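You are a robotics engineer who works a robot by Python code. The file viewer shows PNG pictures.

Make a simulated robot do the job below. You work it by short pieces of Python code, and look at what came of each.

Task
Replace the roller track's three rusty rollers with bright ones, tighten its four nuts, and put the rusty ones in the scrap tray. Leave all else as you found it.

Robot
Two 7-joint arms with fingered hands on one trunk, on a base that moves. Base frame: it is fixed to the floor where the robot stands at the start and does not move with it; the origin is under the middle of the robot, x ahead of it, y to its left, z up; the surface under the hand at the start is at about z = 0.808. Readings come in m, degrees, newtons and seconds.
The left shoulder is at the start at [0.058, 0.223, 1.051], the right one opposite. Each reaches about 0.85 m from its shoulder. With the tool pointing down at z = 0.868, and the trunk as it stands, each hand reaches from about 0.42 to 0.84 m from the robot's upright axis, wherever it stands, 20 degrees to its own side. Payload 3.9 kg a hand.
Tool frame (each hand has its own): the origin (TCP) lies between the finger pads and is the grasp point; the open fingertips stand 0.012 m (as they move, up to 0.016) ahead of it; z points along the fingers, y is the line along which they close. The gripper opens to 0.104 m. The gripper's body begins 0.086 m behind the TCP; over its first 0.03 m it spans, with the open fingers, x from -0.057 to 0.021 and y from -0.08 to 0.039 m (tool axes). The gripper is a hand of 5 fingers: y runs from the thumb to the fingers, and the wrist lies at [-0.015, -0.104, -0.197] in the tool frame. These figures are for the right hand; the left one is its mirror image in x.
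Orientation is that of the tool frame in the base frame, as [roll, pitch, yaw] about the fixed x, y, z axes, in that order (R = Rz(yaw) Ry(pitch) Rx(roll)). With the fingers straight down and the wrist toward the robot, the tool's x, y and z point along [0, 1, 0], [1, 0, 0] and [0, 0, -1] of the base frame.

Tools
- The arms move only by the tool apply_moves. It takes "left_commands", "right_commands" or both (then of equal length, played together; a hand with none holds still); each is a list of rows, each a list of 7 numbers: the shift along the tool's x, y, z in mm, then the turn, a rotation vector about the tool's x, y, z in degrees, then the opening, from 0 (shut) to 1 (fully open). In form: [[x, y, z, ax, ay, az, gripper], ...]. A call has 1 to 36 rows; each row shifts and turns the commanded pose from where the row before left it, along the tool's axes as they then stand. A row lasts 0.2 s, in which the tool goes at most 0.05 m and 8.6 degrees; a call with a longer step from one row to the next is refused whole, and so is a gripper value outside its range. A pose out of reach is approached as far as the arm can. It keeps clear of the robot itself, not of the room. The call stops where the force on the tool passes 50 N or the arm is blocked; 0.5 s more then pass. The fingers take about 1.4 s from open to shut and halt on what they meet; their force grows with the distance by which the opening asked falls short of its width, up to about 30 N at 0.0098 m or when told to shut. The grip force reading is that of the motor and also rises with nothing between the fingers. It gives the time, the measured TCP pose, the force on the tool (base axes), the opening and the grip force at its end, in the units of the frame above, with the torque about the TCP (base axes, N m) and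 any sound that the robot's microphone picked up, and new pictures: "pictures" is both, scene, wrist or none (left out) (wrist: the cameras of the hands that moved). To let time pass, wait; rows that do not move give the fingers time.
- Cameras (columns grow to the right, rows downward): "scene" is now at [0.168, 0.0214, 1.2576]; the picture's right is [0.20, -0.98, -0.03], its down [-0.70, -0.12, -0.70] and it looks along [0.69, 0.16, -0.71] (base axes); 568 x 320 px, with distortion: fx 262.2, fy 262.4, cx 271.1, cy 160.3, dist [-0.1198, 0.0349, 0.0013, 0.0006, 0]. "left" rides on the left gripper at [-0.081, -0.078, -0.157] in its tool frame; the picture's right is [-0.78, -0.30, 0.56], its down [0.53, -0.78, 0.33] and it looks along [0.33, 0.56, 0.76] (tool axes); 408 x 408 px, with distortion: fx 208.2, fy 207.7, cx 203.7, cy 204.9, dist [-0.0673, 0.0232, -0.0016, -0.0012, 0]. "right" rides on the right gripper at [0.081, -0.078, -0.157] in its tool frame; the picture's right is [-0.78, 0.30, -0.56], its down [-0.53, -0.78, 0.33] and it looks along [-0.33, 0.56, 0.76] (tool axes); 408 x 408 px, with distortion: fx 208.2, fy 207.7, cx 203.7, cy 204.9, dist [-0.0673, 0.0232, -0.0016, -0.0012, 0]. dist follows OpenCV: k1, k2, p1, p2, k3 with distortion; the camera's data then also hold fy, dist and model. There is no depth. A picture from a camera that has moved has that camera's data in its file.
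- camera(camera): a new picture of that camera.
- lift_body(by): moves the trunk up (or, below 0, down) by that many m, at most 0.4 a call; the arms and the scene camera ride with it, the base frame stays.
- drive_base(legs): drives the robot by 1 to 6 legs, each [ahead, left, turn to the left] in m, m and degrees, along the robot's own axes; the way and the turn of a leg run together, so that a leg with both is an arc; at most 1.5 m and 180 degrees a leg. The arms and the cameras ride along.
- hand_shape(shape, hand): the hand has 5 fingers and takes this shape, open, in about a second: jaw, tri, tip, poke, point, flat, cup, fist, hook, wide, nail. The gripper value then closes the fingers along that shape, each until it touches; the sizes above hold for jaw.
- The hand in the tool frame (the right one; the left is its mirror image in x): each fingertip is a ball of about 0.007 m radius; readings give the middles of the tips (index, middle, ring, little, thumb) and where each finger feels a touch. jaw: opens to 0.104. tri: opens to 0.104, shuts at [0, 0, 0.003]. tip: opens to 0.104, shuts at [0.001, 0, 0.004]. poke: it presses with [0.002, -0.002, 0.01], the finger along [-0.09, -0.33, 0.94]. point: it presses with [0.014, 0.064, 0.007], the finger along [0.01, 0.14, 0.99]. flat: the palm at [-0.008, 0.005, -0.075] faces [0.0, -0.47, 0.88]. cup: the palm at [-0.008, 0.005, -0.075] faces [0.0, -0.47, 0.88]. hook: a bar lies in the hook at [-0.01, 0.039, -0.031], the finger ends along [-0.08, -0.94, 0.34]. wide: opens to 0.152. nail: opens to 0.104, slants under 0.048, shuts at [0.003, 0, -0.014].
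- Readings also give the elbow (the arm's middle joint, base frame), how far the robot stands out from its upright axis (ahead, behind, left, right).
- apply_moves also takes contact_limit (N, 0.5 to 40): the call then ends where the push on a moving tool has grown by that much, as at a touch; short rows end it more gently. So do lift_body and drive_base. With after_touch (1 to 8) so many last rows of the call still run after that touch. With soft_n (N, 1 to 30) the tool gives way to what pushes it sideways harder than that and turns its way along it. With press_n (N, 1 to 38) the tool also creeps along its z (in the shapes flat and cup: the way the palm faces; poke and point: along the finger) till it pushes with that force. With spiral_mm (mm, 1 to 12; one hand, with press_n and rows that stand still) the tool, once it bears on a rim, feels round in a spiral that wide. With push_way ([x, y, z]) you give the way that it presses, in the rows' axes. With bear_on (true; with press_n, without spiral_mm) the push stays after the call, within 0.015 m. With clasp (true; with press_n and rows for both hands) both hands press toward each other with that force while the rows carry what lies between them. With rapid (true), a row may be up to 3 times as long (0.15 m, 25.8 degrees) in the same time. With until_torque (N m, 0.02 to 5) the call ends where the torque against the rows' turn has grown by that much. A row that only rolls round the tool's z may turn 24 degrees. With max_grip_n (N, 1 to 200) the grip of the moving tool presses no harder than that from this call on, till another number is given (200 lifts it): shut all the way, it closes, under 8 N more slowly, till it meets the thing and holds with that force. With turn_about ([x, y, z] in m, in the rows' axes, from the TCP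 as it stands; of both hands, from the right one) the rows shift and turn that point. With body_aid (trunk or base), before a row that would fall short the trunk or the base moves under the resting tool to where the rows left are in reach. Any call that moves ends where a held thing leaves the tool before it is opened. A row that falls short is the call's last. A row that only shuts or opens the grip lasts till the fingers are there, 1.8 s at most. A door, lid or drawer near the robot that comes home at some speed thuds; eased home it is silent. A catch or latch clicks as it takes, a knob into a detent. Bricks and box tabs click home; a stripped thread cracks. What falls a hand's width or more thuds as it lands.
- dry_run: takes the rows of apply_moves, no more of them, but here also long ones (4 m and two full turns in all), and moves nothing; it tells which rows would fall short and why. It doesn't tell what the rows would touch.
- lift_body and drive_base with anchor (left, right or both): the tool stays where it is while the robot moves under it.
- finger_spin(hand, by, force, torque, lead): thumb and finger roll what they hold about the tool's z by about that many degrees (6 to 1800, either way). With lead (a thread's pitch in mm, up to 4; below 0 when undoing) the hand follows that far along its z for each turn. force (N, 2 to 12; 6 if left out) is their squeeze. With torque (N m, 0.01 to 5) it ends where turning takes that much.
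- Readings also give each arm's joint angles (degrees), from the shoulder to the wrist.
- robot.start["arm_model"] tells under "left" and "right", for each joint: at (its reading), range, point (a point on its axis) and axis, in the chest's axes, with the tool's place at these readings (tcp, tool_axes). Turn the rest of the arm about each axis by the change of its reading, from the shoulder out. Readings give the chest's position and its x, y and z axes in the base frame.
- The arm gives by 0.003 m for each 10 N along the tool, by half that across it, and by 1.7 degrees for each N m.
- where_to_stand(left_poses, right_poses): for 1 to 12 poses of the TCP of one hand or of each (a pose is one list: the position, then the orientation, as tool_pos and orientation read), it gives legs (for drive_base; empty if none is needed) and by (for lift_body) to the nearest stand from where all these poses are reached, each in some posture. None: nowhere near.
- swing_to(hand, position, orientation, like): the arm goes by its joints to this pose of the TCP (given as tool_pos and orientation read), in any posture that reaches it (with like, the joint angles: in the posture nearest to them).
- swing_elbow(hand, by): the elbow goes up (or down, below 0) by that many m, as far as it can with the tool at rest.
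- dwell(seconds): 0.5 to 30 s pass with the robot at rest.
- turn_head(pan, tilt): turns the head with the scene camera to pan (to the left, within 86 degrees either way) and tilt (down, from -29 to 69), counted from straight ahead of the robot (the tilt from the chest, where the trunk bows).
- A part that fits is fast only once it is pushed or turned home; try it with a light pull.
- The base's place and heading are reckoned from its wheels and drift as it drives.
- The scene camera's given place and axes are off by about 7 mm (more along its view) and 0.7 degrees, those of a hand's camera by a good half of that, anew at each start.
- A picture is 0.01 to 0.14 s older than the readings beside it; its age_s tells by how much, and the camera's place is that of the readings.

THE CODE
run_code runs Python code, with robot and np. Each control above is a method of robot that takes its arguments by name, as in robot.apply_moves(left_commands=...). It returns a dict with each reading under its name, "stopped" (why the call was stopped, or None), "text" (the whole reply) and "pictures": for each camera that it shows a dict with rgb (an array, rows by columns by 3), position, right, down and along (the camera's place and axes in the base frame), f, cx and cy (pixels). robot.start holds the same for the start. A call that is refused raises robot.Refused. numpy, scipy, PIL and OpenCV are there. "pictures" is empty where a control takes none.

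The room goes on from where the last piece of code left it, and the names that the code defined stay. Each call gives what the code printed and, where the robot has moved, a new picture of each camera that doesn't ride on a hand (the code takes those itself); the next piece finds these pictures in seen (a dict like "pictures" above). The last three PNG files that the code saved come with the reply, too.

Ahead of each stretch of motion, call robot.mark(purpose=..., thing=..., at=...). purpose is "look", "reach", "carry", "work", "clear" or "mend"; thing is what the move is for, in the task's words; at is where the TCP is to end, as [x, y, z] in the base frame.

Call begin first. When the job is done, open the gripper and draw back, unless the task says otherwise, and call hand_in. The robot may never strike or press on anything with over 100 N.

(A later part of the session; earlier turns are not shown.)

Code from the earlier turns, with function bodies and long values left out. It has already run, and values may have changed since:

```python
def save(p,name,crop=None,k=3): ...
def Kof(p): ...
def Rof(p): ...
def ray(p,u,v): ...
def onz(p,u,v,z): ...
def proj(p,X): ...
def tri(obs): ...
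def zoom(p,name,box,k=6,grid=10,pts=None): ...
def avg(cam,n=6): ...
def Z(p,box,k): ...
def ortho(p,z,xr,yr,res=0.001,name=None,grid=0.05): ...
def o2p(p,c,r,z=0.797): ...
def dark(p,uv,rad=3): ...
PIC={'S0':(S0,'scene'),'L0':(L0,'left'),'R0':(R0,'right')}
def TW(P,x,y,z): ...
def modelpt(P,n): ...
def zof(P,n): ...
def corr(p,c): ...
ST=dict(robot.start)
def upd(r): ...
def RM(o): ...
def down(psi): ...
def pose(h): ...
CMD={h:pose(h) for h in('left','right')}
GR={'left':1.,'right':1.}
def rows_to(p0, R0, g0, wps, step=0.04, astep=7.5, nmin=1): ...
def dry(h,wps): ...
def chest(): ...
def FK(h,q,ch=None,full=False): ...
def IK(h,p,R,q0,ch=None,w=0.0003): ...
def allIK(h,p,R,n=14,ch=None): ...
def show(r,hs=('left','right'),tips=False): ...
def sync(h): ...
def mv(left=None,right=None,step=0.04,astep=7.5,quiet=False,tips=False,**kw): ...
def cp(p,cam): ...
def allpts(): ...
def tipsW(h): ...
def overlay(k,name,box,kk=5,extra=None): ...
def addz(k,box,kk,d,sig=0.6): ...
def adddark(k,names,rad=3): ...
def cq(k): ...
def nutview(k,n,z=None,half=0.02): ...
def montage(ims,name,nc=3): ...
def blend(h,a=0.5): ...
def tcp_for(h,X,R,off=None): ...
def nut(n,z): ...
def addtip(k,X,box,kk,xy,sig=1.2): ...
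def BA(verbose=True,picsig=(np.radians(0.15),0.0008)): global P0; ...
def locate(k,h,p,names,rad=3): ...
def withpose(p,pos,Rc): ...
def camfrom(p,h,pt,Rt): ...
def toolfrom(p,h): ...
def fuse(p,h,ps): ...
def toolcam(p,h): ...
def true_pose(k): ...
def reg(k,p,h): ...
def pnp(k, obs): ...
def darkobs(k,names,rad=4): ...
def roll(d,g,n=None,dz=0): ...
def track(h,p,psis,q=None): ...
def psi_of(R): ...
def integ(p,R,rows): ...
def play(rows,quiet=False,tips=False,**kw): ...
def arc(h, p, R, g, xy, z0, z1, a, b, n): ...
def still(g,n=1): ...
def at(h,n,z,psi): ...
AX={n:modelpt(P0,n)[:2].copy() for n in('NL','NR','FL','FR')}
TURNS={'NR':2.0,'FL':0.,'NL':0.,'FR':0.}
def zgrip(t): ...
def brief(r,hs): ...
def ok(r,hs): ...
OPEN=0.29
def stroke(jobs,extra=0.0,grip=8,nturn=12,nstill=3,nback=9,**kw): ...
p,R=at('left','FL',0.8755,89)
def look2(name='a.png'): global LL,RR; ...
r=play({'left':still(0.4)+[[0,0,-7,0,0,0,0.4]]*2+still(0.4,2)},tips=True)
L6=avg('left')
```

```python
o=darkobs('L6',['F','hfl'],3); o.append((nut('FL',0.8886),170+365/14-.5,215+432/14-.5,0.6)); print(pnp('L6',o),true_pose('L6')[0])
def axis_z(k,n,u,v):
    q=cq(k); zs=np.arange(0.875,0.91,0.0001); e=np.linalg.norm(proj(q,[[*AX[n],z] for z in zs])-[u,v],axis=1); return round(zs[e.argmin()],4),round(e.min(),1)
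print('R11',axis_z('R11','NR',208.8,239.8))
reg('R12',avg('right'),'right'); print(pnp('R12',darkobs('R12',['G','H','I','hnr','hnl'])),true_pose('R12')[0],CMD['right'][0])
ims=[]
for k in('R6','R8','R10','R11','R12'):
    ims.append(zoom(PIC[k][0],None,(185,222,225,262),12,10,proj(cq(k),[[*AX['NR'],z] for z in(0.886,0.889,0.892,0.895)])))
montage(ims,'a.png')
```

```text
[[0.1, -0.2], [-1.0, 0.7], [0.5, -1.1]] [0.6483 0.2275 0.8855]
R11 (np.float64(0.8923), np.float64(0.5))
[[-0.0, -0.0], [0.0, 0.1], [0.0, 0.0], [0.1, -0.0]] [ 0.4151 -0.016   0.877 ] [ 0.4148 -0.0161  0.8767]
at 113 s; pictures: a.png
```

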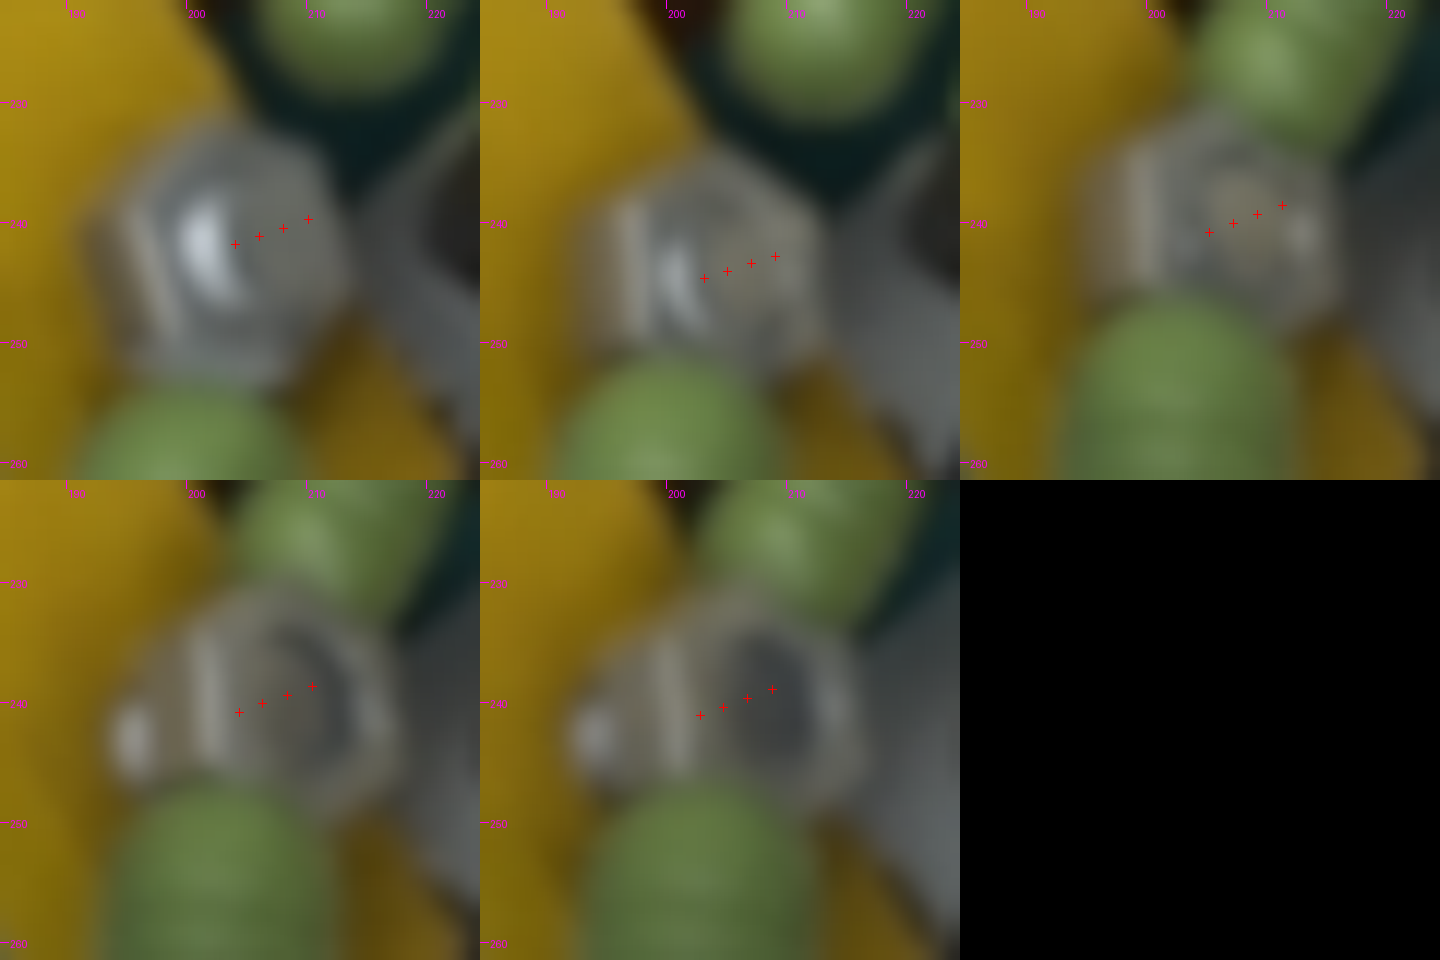

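```python
CMD['left']=(np.array([0.6478,0.2277,0.8856]),CMD['left'][1])
AX['NR']=AX['NR']+[0.0005,0.0003]
def stroke(jobs,pull={},grip=8,nturn=12,nstill=3,nback=9,**kw):
    rows={}
    for h,(n,a,b) in jobs.items():
        p,R=CMD[h]; cur=psi_of(R); cur+=360*round(((a+b)/2-cur)/360); t=TURNS[n]; t1=t+(b-a)/360
        w=still(OPEN) if GR[h]<0.2 or len(jobs)>1 else []
        w2,p,R=arc(h,p,R,OPEN,AX[n],p[2],zgrip(t),cur,a,nback); w+=w2+still(OPEN)+still(0)
        w2,p,R=arc(h,p,R,0,AX[n],zgrip(t),zgrip(t1),a,b,nturn); w+=w2
        if pull.get(h): w+=still(0)+[[0,0,-pull[h]*1000,0,0,0,0]]
        rows[h]=w+still(0,nstill)
    r=play(rows,quiet=True,max_grip_n=grip,**kw)
    if not r['stopped']:
        for h,(n,a,b) in jobs.items(): TURNS[n]+=(b-a)/360
    print({n:round(TURNS[n],2) for n,a,b in jobs.values()},{h:((pose(h)[0]-CMD[h][0])*1000).round(1).tolist() for h in jobs}); brief(r,jobs)
    for ln in r['text'].split('\n'):
        if 'short' in ln: print(ln)
    return r
p,R=at('left','FL',0.879,59)
robot.mark(purpose='mend',thing='far left nut',at=p.tolist())
play({'left':rows_to(*CMD['left'],0.4,[(p+[0,0,0.004],R,0.33,1),(p,R,OPEN,1)])},quiet=True)
robot.mark(purpose='work',thing='near right and far left nuts',at=p.tolist())
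J={'right':('NR',-151,29),'left':('FL',-61,59)}
r=stroke(J,pull={'right':0.002})
look2(); print(ST['left_fingertips'],ST['right_fingertips'])
```

```text
{'NR': 4.5, 'FL': 2.07} {'right': [-0.7, -1.4, -0.5], 'left': [-0.2, 2.1, -0.5]}
t 123 
  r pos [0.4146, -0.0172, 0.877] F [4.29, 3.87, -2.03] T [-0.04, 0.0, -0.04] w 0.0107 gf 7.6 touch [[0.0032, 0.0076, -0.0134], [0.0032, -0.009, -0.0155]]
  l pos [0.6368, 0.2336, 0.8727] F [-6.62, -0.86, -0.22] T [0.03, -0.1, -0.02] w 0.0102 gf 7.6 touch [[-0.0035, 0.0068, -0.0129], [-0.0037, -0.0103, -0.0145]]
[[-0.0031, 0.0119, -0.014], [0.0086, -0.0019, -0.0576], [0.0247, -0.0042, -0.0669], [0.0372, -0.0064, -0.0702], [-0.0026, -0.0152, -0.0148]] [[0.0036, 0.0127, -0.0125], [-0.0094, -0.0016, -0.0571], [-0.0244, -0.0044, -0.067], [-0.0368, -0.0061, -0.0717], [0.0024, -0.0139, -0.0153]]
at 123 s; pictures: scene, a.png
```

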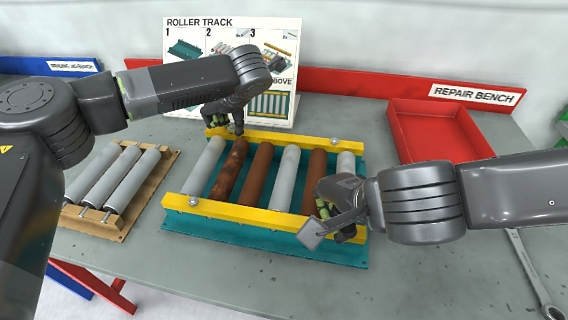

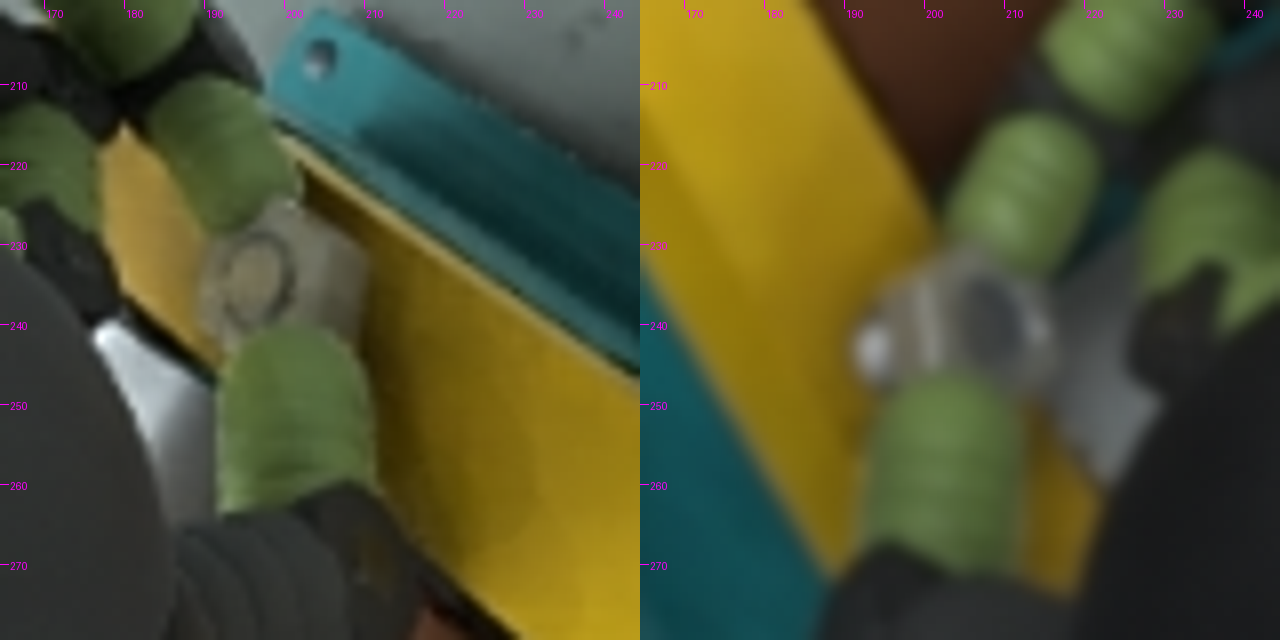

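```python
AX0={n:AX[n].copy() for n in AX}
def adapt(r,jobs,g=0.0001):
    for h,(n,a,b) in jobs.items():
        AX[n]=AX0[n]+np.clip(AX[n]+g*np.array(r[h+'_mean force'][:2])-AX0[n],-0.002,0.002)
for i in range(2):
    adapt(r,J); r=stroke(J,pull={'right':0.0025})
    if not ok(r,J) or r['right_mean force'][2]>-1.0: break
look2(); print(AX)
```

```text
{'NR': 5.0, 'FL': 2.4} {'right': [0.1, -1.0, -0.3], 'left': [0.5, 2.2, -0.4]}
t 132 
  r pos [0.4158, -0.0164, 0.8784] F [3.88, 4.2, -2.16] T [-0.01, 0.03, -0.01] w 0.0107 gf 7.7 touch [[0.0032, 0.0094, -0.0127], [0.0024, -0.0082, -0.0151]]
  l pos [0.6368, 0.2336, 0.8728] F [-5.27, -1.44, 0.59] T [0.03, -0.07, -0.03] w 0.0104 gf 7.7 touch [[-0.0036, 0.0071, -0.0126], [-0.0024, -0.0099, -0.0151]]
{'NR': 5.5, 'FL': 2.73} {'right': [-0.3, -2.4, 1.2], 'left': [0.5, 2.5, -0.7]}
t 141 
  r pos [0.4158, -0.0174, 0.8806] F [4.54, 5.28, -1.28] T [-0.1, 0.05, -0.05] w 0.0098 gf 8.0 touch [[0.0028, 0.0086, -0.0103], [0.001, -0.0079, -0.0095]]
  l pos [0.6363, 0.2338, 0.8725] F [-5.6, -1.02, 0.21] T [0.0, -0.08, -0.06] w 0.0113 gf 7.6 touch [[-0.0024, 0.008, -0.0145], [-0.0019, -0.01, -0.0144]]
{'NL': array([0.4194, 0.2352]), 'NR': array([ 0.4146, -0.0124]), 'FL': array([0.6383, 0.2297]), 'FR': array([ 0.6337, -0.0189])}
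at 141 s; pictures: scene, a.png
```

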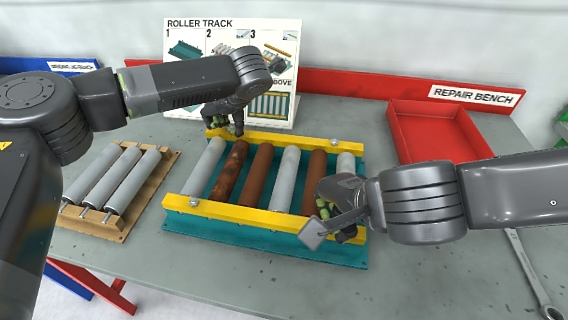

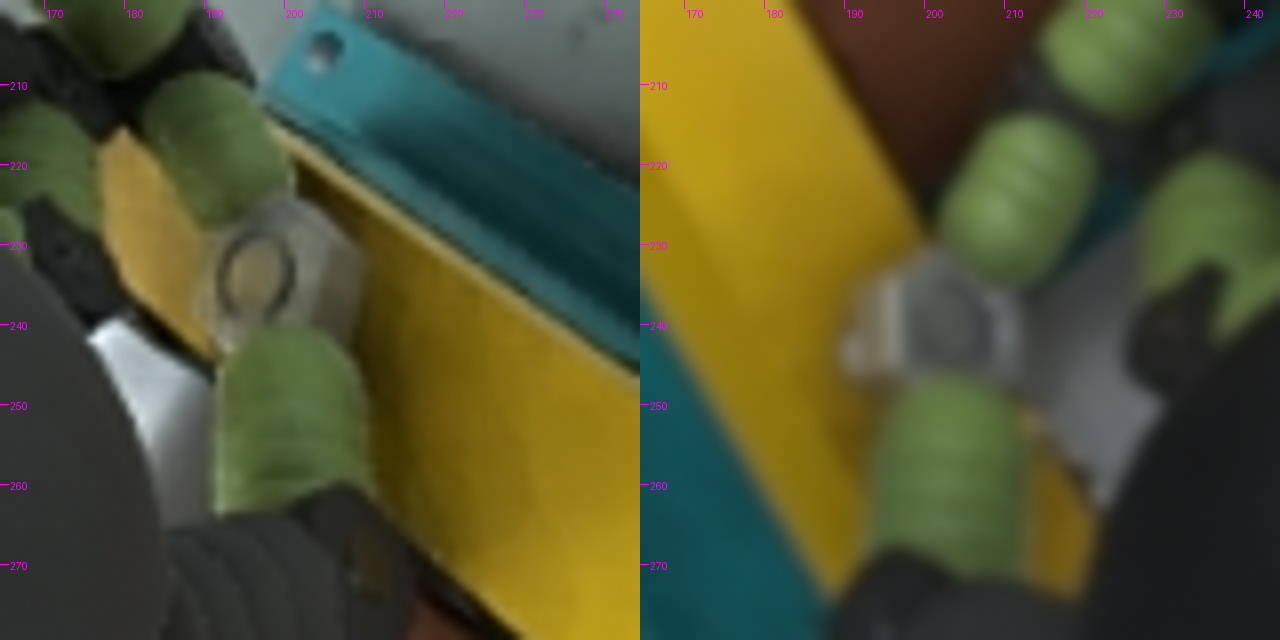

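```python
reg('R13',RR,'right'); print(pnp('R13',darkobs('R13',['G','H','I','hnr','hnl'])),true_pose('R13'),CMD['right'])
reg('L7',LL,'left'); print(pnp('L7',darkobs('L7',['F','hfl'],3)),true_pose('L7')[0],CMD['left'][0])
ims=[]
for k in('R12','R13'):
    ims.append(zoom(PIC[k][0],None,(185,222,225,262),14,10,proj(cq(k),[[*AX0['NR'],z] for z in(0.886,0.889,0.892,0.895)])))
ims.append(zoom(LL,None,(180,215,220,255),14,10,proj(cq('L7'),[[*AX0['FL'],z] for z in(0.886,0.889,0.892,0.895)])))
montage(ims,'a.png')
S4=avg('scene'); zoom(S4,'b.png',(290,180,370,250),12)
print(ST['chest position'],ST['chest axes'],ST['robot x, y, heading'])
```

```text
[[0.0, 0.0], [-0.0, 0.1], [-0.0, -0.0], [-0.0, -0.0]] (array([ 0.4152, -0.0168,  0.8803]), array([[-0.4936,  0.8697,  0.0059],
       [ 0.8697,  0.4936,  0.0005],
       [-0.0025,  0.0054, -1.    ]])) (array([ 0.4161, -0.015 ,  0.8794]), array([[-0.4848,  0.8746,  0.    ],
       [ 0.8746,  0.4848,  0.    ],
       [ 0.    ,  0.    , -1.    ]]))
[[0.3, -0.4], [-0.5, 0.4]] [0.6365 0.2325 0.8741] [0.6358 0.2313 0.8732]
[0.0197, 0.001, 1.0593] [[0.9864, -0.0015, -0.1642], [0.0014, 1.0, -0.001], [0.1642, 0.0007, 0.9864]] [0.0012, -0.0024, -0.2]
at 141 s; pictures: a.png, b.png
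```

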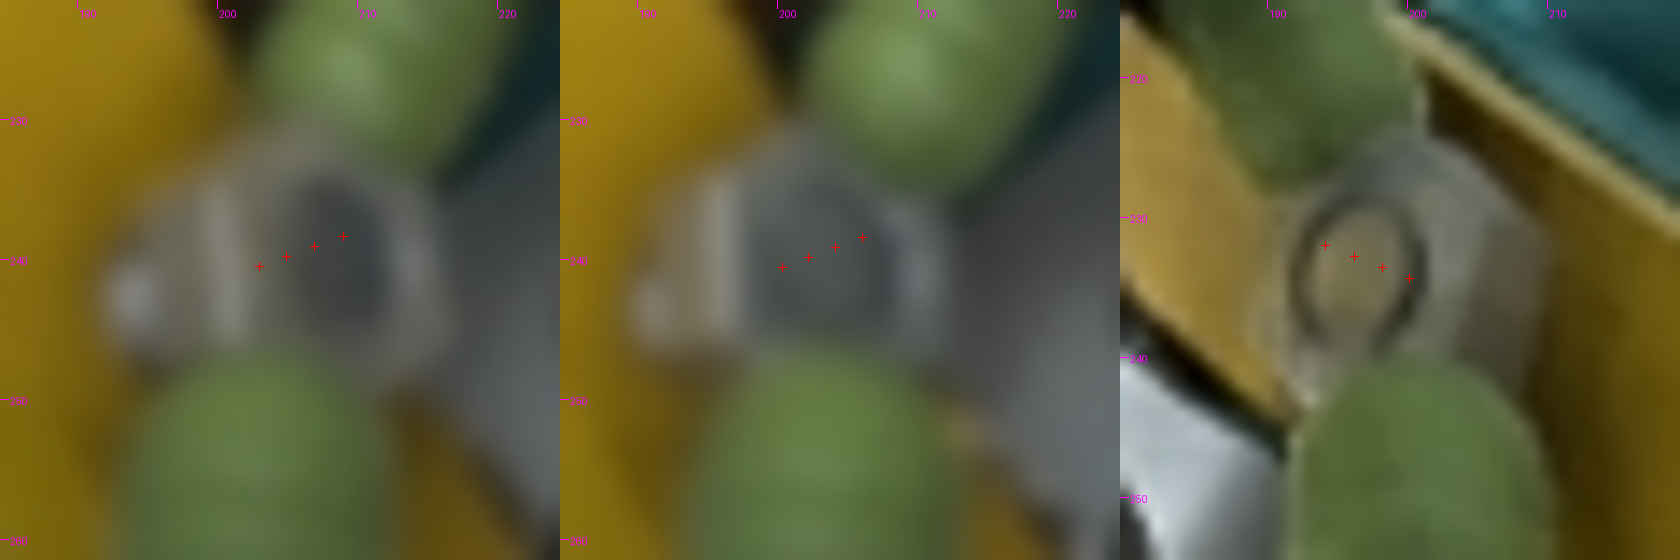

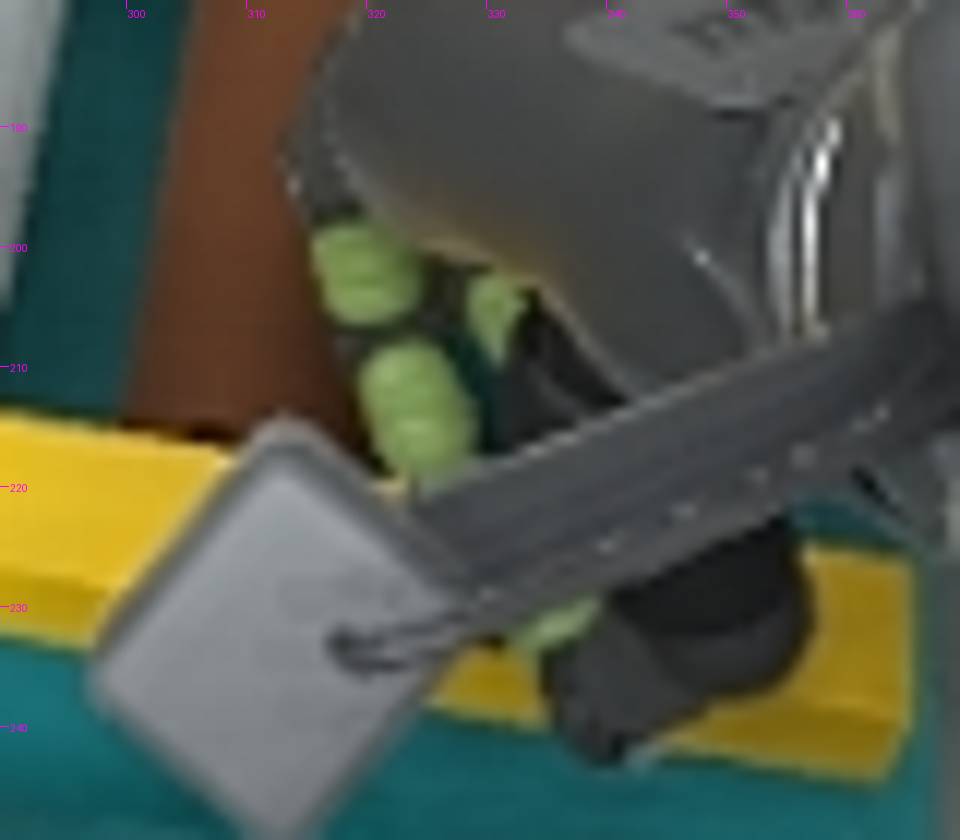

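```python
TURNS['NR']=3.0
r=stroke(J,pull={'right':0.003})
look2()
reg('R14',RR,'right'); print(pnp('R14',darkobs('R14',['G','H','I','hnr','hnl'])),true_pose('R14')[0],CMD['right'][0])
ims=[]
for k in('R13','R14'):
    ims.append(zoom(PIC[k][0],None,(185,222,225,262),14,10,proj(cq(k),[[*AX0['NR'],z] for z in(0.886,0.889,0.892,0.895)])))
montage(ims,'b.png')
```

```text
{'NR': 3.5, 'FL': 3.07} {'right': [-0.6, -2.5, 1.2], 'left': [1.0, 1.9, -0.5]}
t 150 
  r pos [0.4155, -0.0175, 0.8782] F [5.18, 5.62, -2.75] T [-0.08, 0.04, -0.03] w 0.0112 gf 7.9 touch [[0.003, 0.0094, -0.0133], [0.0027, -0.0078, -0.0155]]
  l pos [0.6368, 0.2332, 0.8728] F [-7.03, -2.11, -0.13] T [0.09, -0.1, -0.07] w 0.0121 gf 7.8 touch [[-0.0022, 0.0085, -0.0134], [-0.0027, -0.0097, -0.0157]]
[[0.0, 0.0], [-0.0, 0.0], [-0.1, 0.0], [0.0, 0.0]] [ 0.4146 -0.0166  0.8781] [ 0.4161 -0.015   0.877 ]
at 151 s; pictures: scene, a.png, b.png
```

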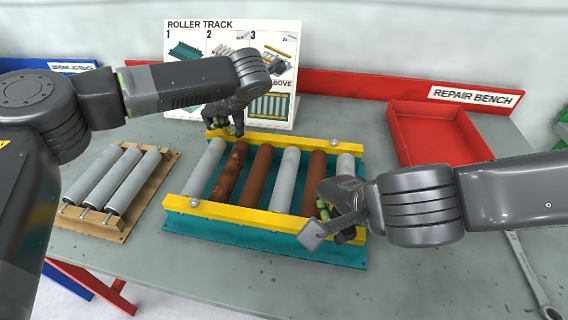

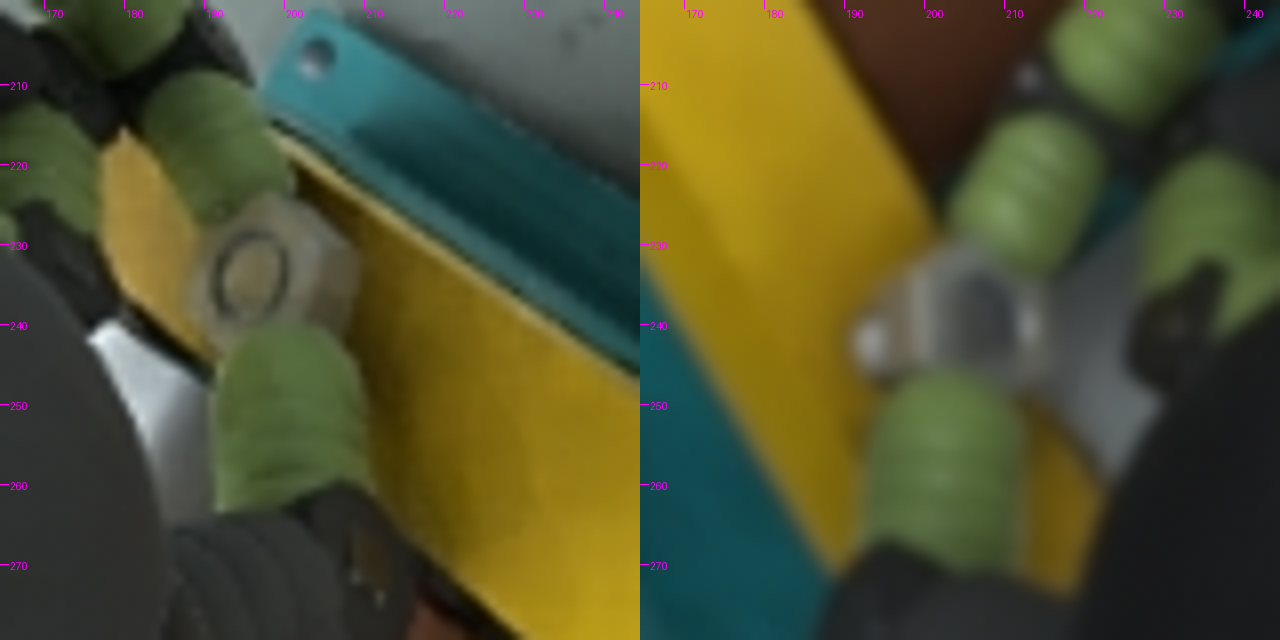

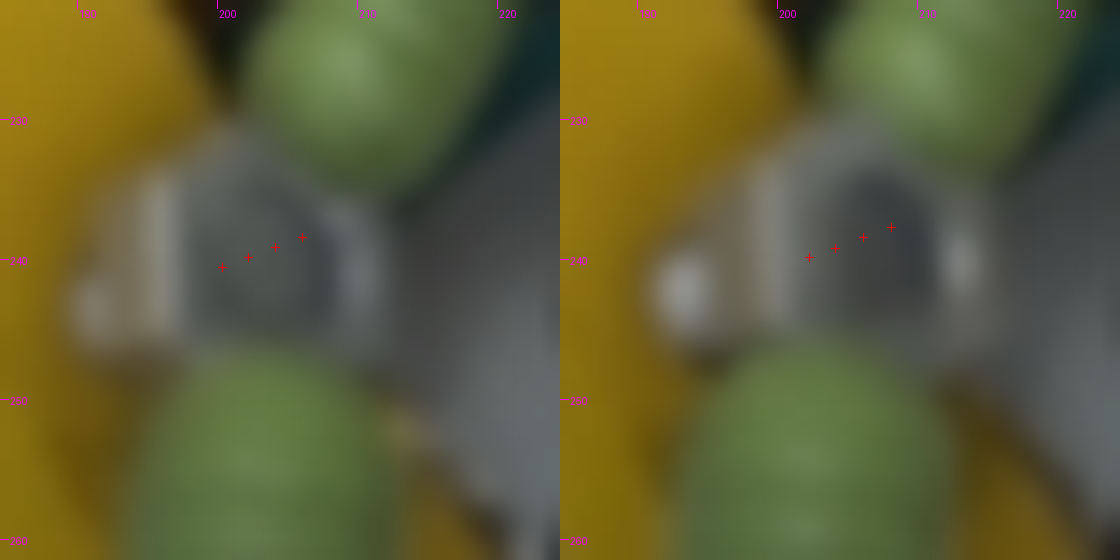

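```python
pr=CMD['right'][0]; pl=CMD['left'][0]
robot.mark(purpose='carry',thing='near right nut',at=(pr+[0.001,0.001,0.012]).tolist())
r=mv(right=[(pr+[0.001,0.0012,0],None,0,1),(pr+[0.001,0.0012,0.012],None,0,3),(pr+[0.001,0.0012,0.012],None,0,2)],left=[(pl+[-0.001,-0.0003,0],None,0,1),(pl+[-0.001,-0.0003,0.003],None,0,2)],quiet=True); brief(r,['left','right'])
look2(); print(CMD['left'][0],CMD['right'][0])
reg('R15',RR,'right'); print(pnp('R15',darkobs('R15',['G','H','I','hnr','hnl'])),true_pose('R15')[0],CMD['right'][0])
```

```text
t 152 
  l pos [0.6359, 0.232, 0.8766] F [-2.4, -0.52, -3.96] T [0.04, -0.05, 0.0] w 0.0116 gf 8.4 touch [[-0.0017, 0.008, -0.0137], [-0.0031, -0.0101, -0.0151]]
  r pos [0.4149, -0.0178, 0.8906] F [-0.13, 0.37, -0.08] T [-0.03, -0.01, 0.03] w 0.0116 gf 7.9 touch [[0.0026, 0.0085, -0.0142], [0.0025, -0.0094, -0.0146]]
[0.6348 0.231  0.8763] [ 0.4171 -0.0138  0.889 ]
[[-0.1, 0.0], [0.0, -0.0], [0.1, 0.0], [-0.2, -0.1]] [ 0.4146 -0.0174  0.8906] [ 0.4171 -0.0138  0.889 ]
at 152 s; pictures: scene, a.png
```

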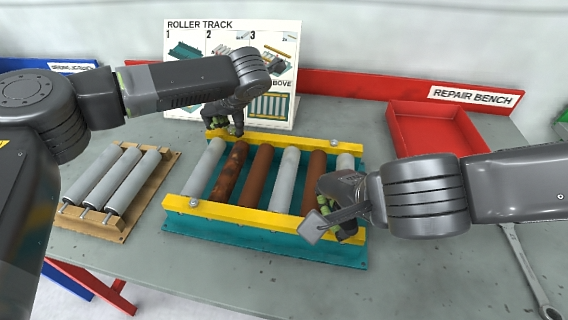

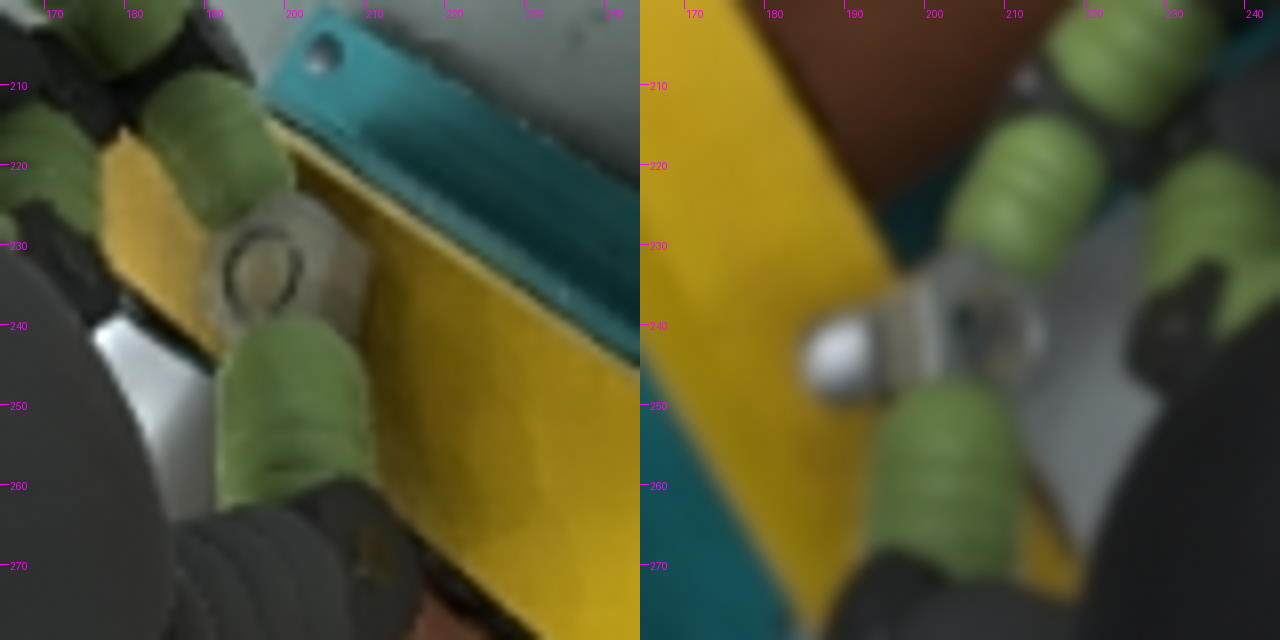

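```python
CMD['right']=(true_pose('R15')[0],CMD['right'][1])
AX['FL']=AX['FL']+[-0.0005,0]
JL={'left':('FL',-61,59)}
robot.mark(purpose='work',thing='far left nut',at=CMD['left'][0].tolist())
r=stroke(JL,pull={'left':0.003},nback=6,nturn=8)
look2()
```

```text
{'FL': 3.4} {'left': [1.4, -0.2, 0.6]}
t 159 
  l pos [0.6367, 0.2311, 0.8774] F [-1.86, -0.26, -0.1] T [0.03, -0.03, -0.03] w 0.0124 gf 8.7 touch [[-0.0031, 0.0086, -0.0143], [-0.0026, -0.0095, -0.0151]]
at 159 s; pictures: scene, a.png
```

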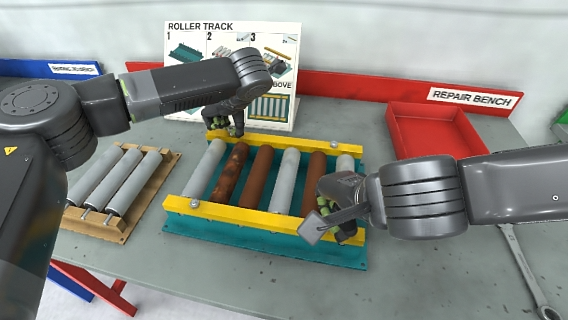

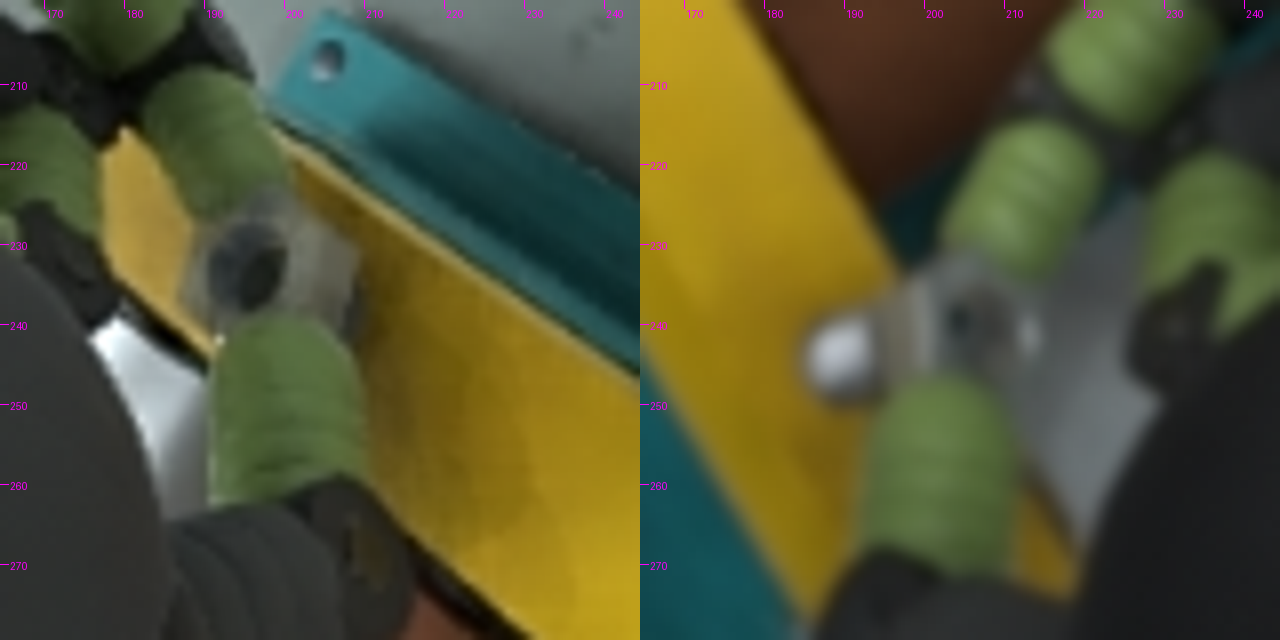

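```python
ZT=0.8003
SPOT={'NR':np.array([0.47,-0.17]),'FR':np.array([0.53,-0.17]),'FL':np.array([0.55,0.352]),'NL':np.array([0.48,0.352])}
def over(h,xy,z,psi):
    R=down(psi); p=tcp_for(h,[xy[0],xy[1],0],R); p[2]=z; return p,R
pl=CMD['left'][0]; pr=CMD['right'][0]
pL,RL=over('left',SPOT['FL'],0.806,-1); pR,RRr=over('right',SPOT['NR'],0.806,29)
robot.mark(purpose='carry',thing='far left and near right nuts',at=pR.tolist())
r=mv(left=[(pl+[-0.0003,0,0.012],None,0,2),(pl+[-0.005,0.01,0.04],None,0,1),(pL+[0.005,-0.005,0.10],RL,0,8),(pL,None,0,3)],
     right=[(pr+[0.002,-0.005,0.025],None,0,2),(pR+[0,0.02,0.10],RRr,0,5),(pR+[0,0,0.06],None,0,2),(pR,None,0,5)],quiet=True); brief(r,['left','right']); print(pL,pR)
LL=avg('left');RR=avg('right'); montage([zoom(LL,None,(100,140,300,340),4),zoom(RR,None,(110,140,310,340),4)],'a.png')
```

```text
t 162 
  l pos [0.5502, 0.3547, 0.8066] F None T [0.04, -0.01, -0.02] w 0.0125 gf 7.8 touch [[-0.0032, 0.0086, -0.0132], [-0.0041, -0.0083, -0.0151]]
  r pos [0.4721, -0.1717, 0.805] F None T [-0.02, -0.02, 0.0] w 0.0104 gf 8.0 touch [[0.0028, 0.0075, -0.0129], [0.0029, -0.0081, -0.0146]]
[0.5502 0.355  0.806 ] [ 0.4715 -0.1726  0.806 ]
at 162 s; pictures: scene, a.png
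```

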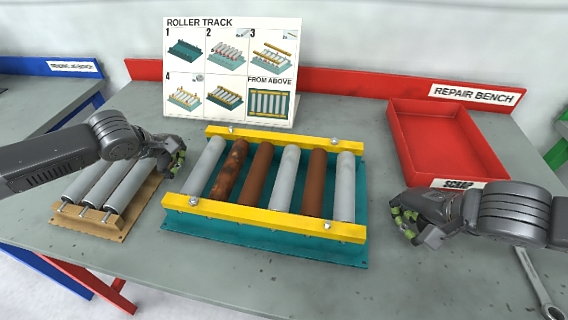

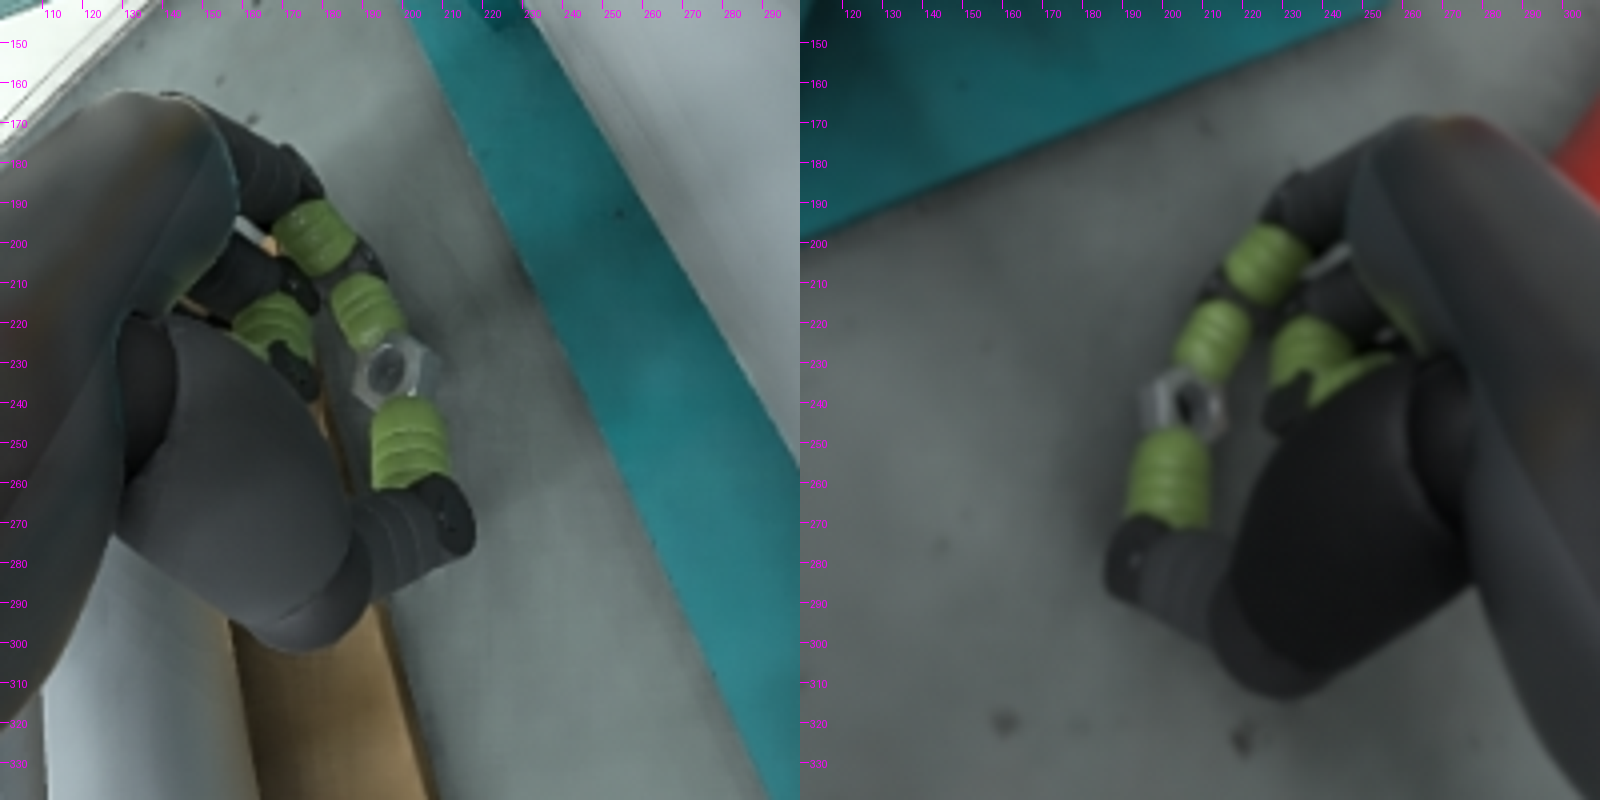

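```python
def dz(h,d,n=1,g=None): return (CMD[h][0]+[0,0,d],None,g,n)
robot.mark(purpose='carry',thing='far left and near right nuts',at=[0.4715,-0.1726,0.794])
r=mv(left=[dz('left',-0.016,8)],right=[dz('right',-0.015,8)],contact_limit=2.5)
LL=avg('left');RR=avg('right'); montage([zoom(LL,None,(165,200,245,280),8),zoom(RR,None,(165,200,245,280),8)],'a.png')
```

```text
t 164.7 stopped: stopped in row 8 (right hand): the force on the tool changed by as much as was asked; the commanded pose now lies on the row's line, as far along as the tool got
left tool_pos=[0.5512, 0.355, 0.7933] orientation=[-180.0, 0.0, 89.1] contact_force=[-0.6, 0.1, 0.1] torque=[0.02, 0.01, -0.02] grip_width=0.0124 grip_force=8.2
right tool_pos=[0.4732, -0.1721, 0.7931] orientation=[179.8, 0.0, 119.1] contact_force=[0.5, 0.0, 0.5] torque=[0.03, -0.01, -0.03] grip_width=0.0115 grip_force=8.3
  | left_touch: [[-0.0022, 0.0083, -0.0139], -, -, [0.0508, 0.0104, -0.0452], [-0.0028, -0.0092, -0.0162]]
  | right_touch: [[0.004, 0.0071, -0.0137], -, -, -, [0.0032, -0.0108, -0.0154]]
  | left joints allow a turn about the tool's z of: [180.0, -150.0]
  | right joints allow a turn about the tool's z of: [330.0, -20.0]
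  | stopped in row 8 (right hand): the force on the tool changed by as much as was asked; the commanded pose now lies on the row's line, as far along as the tool got
at 165 s; pictures: scene, a.png
```

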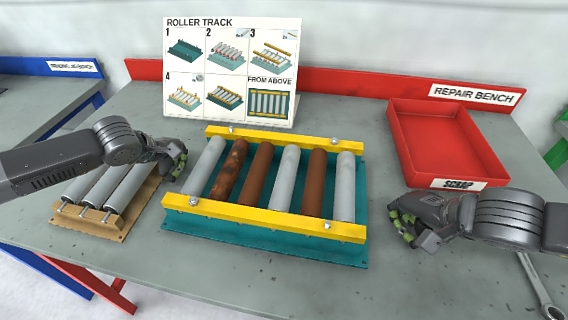

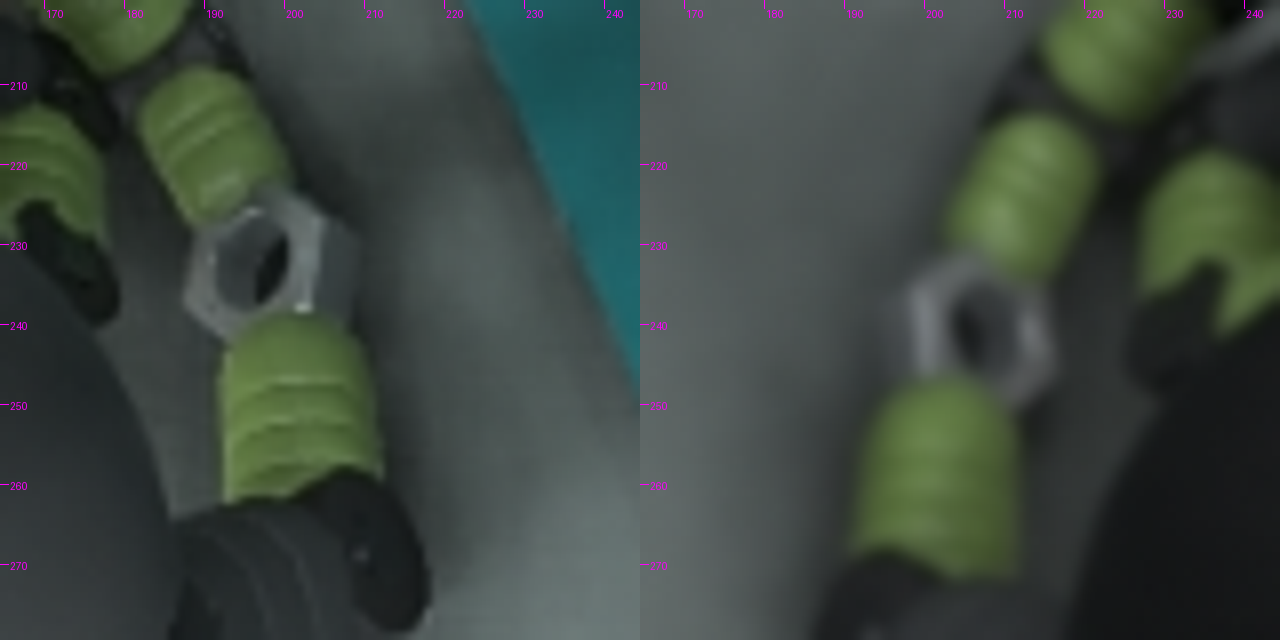

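```python
SPOT['FL']=np.array([0.551,0.346]); SPOT['NL']=np.array([0.48,0.343])
pl=CMD['left'][0]+[0,-0.006,0.0003]; pr=CMD['right'][0]+[0,0,0.0003]
robot.mark(purpose='clear',thing='far left and near right nuts',at=(pr+[0,0,0.03]).tolist())
r=mv(left=[(pl,None,0,2),(pl,None,OPEN,1),(pl+[0,0,0.035],None,OPEN,2)],right=[(pr,None,0,2),(pr,None,OPEN,1),(pr+[0,0,0.035],None,OPEN,2)],quiet=True); brief(r,['left','right'])
PLACE={'FL':(pl,CMD['left'][1]),'NR':(pr,CMD['right'][1])}
LL=avg('left');RR=avg('right'); montage([zoom(LL,None,(165,200,265,300),7),zoom(RR,None,(145,200,245,300),7)],'a.png')
reg('L8',LL,'left'); reg('R16',RR,'right')
for h,n,a,b in(('right','FR',-91,29),('right','FR',-151,29),('right','FR',-121,59),('left','NL',-91,89),('left','NL',-31,149)):
    p,R=at(h,n,0.874,(a+b)/2 if abs((a+b)/2-psi_of(CMD[h][1]))<100 else 0)
    w=rows_to(*CMD[h],OPEN,[(p+[0,0,.05],R),(p,)],step=1,astep=170); c=psi_of(R)
    print(h,n,a,b,robot.dry_run(**{h+'_commands':w+roll(a-c,.3,4)+roll(b-a,.3,8)})['text'].split('\n')[0])
track('right',(0.634,-0.019,0.875),range(59,-182,-30)); track('left',(0.42,0.235,0.875),range(-91,150,30))
```

```text
t 168 
  l pos [0.5509, 0.349, 0.8279] F None T [-0.01, 0.0, -0.01] w 0.0307 gf 0.0 touch []
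  r pos [0.4719, -0.1723, 0.8295] F None T [0.0, 0.0, 0.01] w 0.0303 gf 0.1 touch []
right FR -91 29 right hand would fall short: row 6 (row 6: joint 2 at its end (1 is at the shoulder); short by 0.001 m and 3.0 degrees; another posture of the arm reaches the last pose; with body_aid the robot looks for a place from which the rows are in reach)
right FR -151 29 right hand would fall short: row 4, 5, 6, 7, 8, 9 (row 4: joint 2 at its end (1 is at the shoulder); short by 0.001 m and 18.0 degrees; another posture of the arm reaches the last pose; with body_aid the robot looks for a place from which the rows are in reach)
right FR -121 59 right hand would fall short: row 5, 6, 7, 8, 14 (row 5: joint 2 at its end (1 is at the shoulder); short by 0.001 m and 11.0 degrees; another posture of the arm reaches the last pose; with body_aid the robot looks for a place from which the rows are in reach)
left NL -91 89 every row is in reach
left NL -31 149 left hand would fall short: row 13, 14 (row 13: joint 3, 7 at its end (1 is at the shoulder); short by 0.001 m and 7.0 degrees; another posture of the arm reaches the last pose; with body_aid the robot looks for a place from which the rows are in reach)
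right 59 [ 109.   23. -102.   81.  -90.   44. -172.] 0.0151 [ 0.36 -0.34  1.1 ]
right 29 [ 106.   21.  -97.   78. -103.   55. -146.] 0.0 [ 0.37 -0.32  1.09]
right -1 [ 109.   15. -101.   79. -114.   69. -108.] 0.0 [ 0.37 -0.29  1.1 ]
right -31 [ 112.    4. -107.   70. -110.   84.  -82.] 0.0 [ 0.38 -0.23  1.12]
right -61 [ 111.   -8. -110.   49. -101.   97.  -66.] 0.0 [ 0.37 -0.16  1.11]
right -91 [ 102.  -23.  -90.   12. -120.  110.  -60.] 0.0063 [ 0.35 -0.08  1.06]
right -121 [ 103.  -23. -101.    7.  -98.  115.  -35.] 0.027 [ 0.35 -0.08  1.07]
right -151 [ 106.  -20. -137.    7.  -45.  115.   -6.] 0.0399 [ 0.36 -0.1   1.07]
right -181 [ 105.  -15. -133.    7.  -32.  112.   24.] 0.041 [ 0.37 -0.13  1.07]
left -91 [ 96.  69. -83. 109. 120. -71. -54.] 0.0 [0.19 0.52 1.05]
left -61 [ 81.  75. -66. 121. 100. -63. -17.] 0.0 [0.16 0.53 1.03]
left -31 [ 80.  76. -64. 132.  75. -64.  26.] 0.0 [0.15 0.54 1.03]
left -1 [ 91.  70. -76. 139.  59. -81.  68.] 0.0 [0.18 0.52 1.04]
left 29 [ 115.   58. -102.  138.   61.  -96.  107.] 0.0 [0.24 0.49 1.1 ]
left 59 [ 127.   44. -117.  130.   77. -101.  140.] 0.0 [0.28 0.43 1.16]
left 89 [ 132.   34. -125.  118.   97. -100.  163.] 0.0 [0.3  0.39 1.2 ]
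left 119 [ 143.   18. -147.  106.  125.  -86.  172.] 0.0002 [0.3  0.31 1.26]
left 149 [ 136.   22. -147.   88.  139.  -97.  172.] 0.0198 [0.31 0.33 1.22]
at 168 s; pictures: scene, a.png
```

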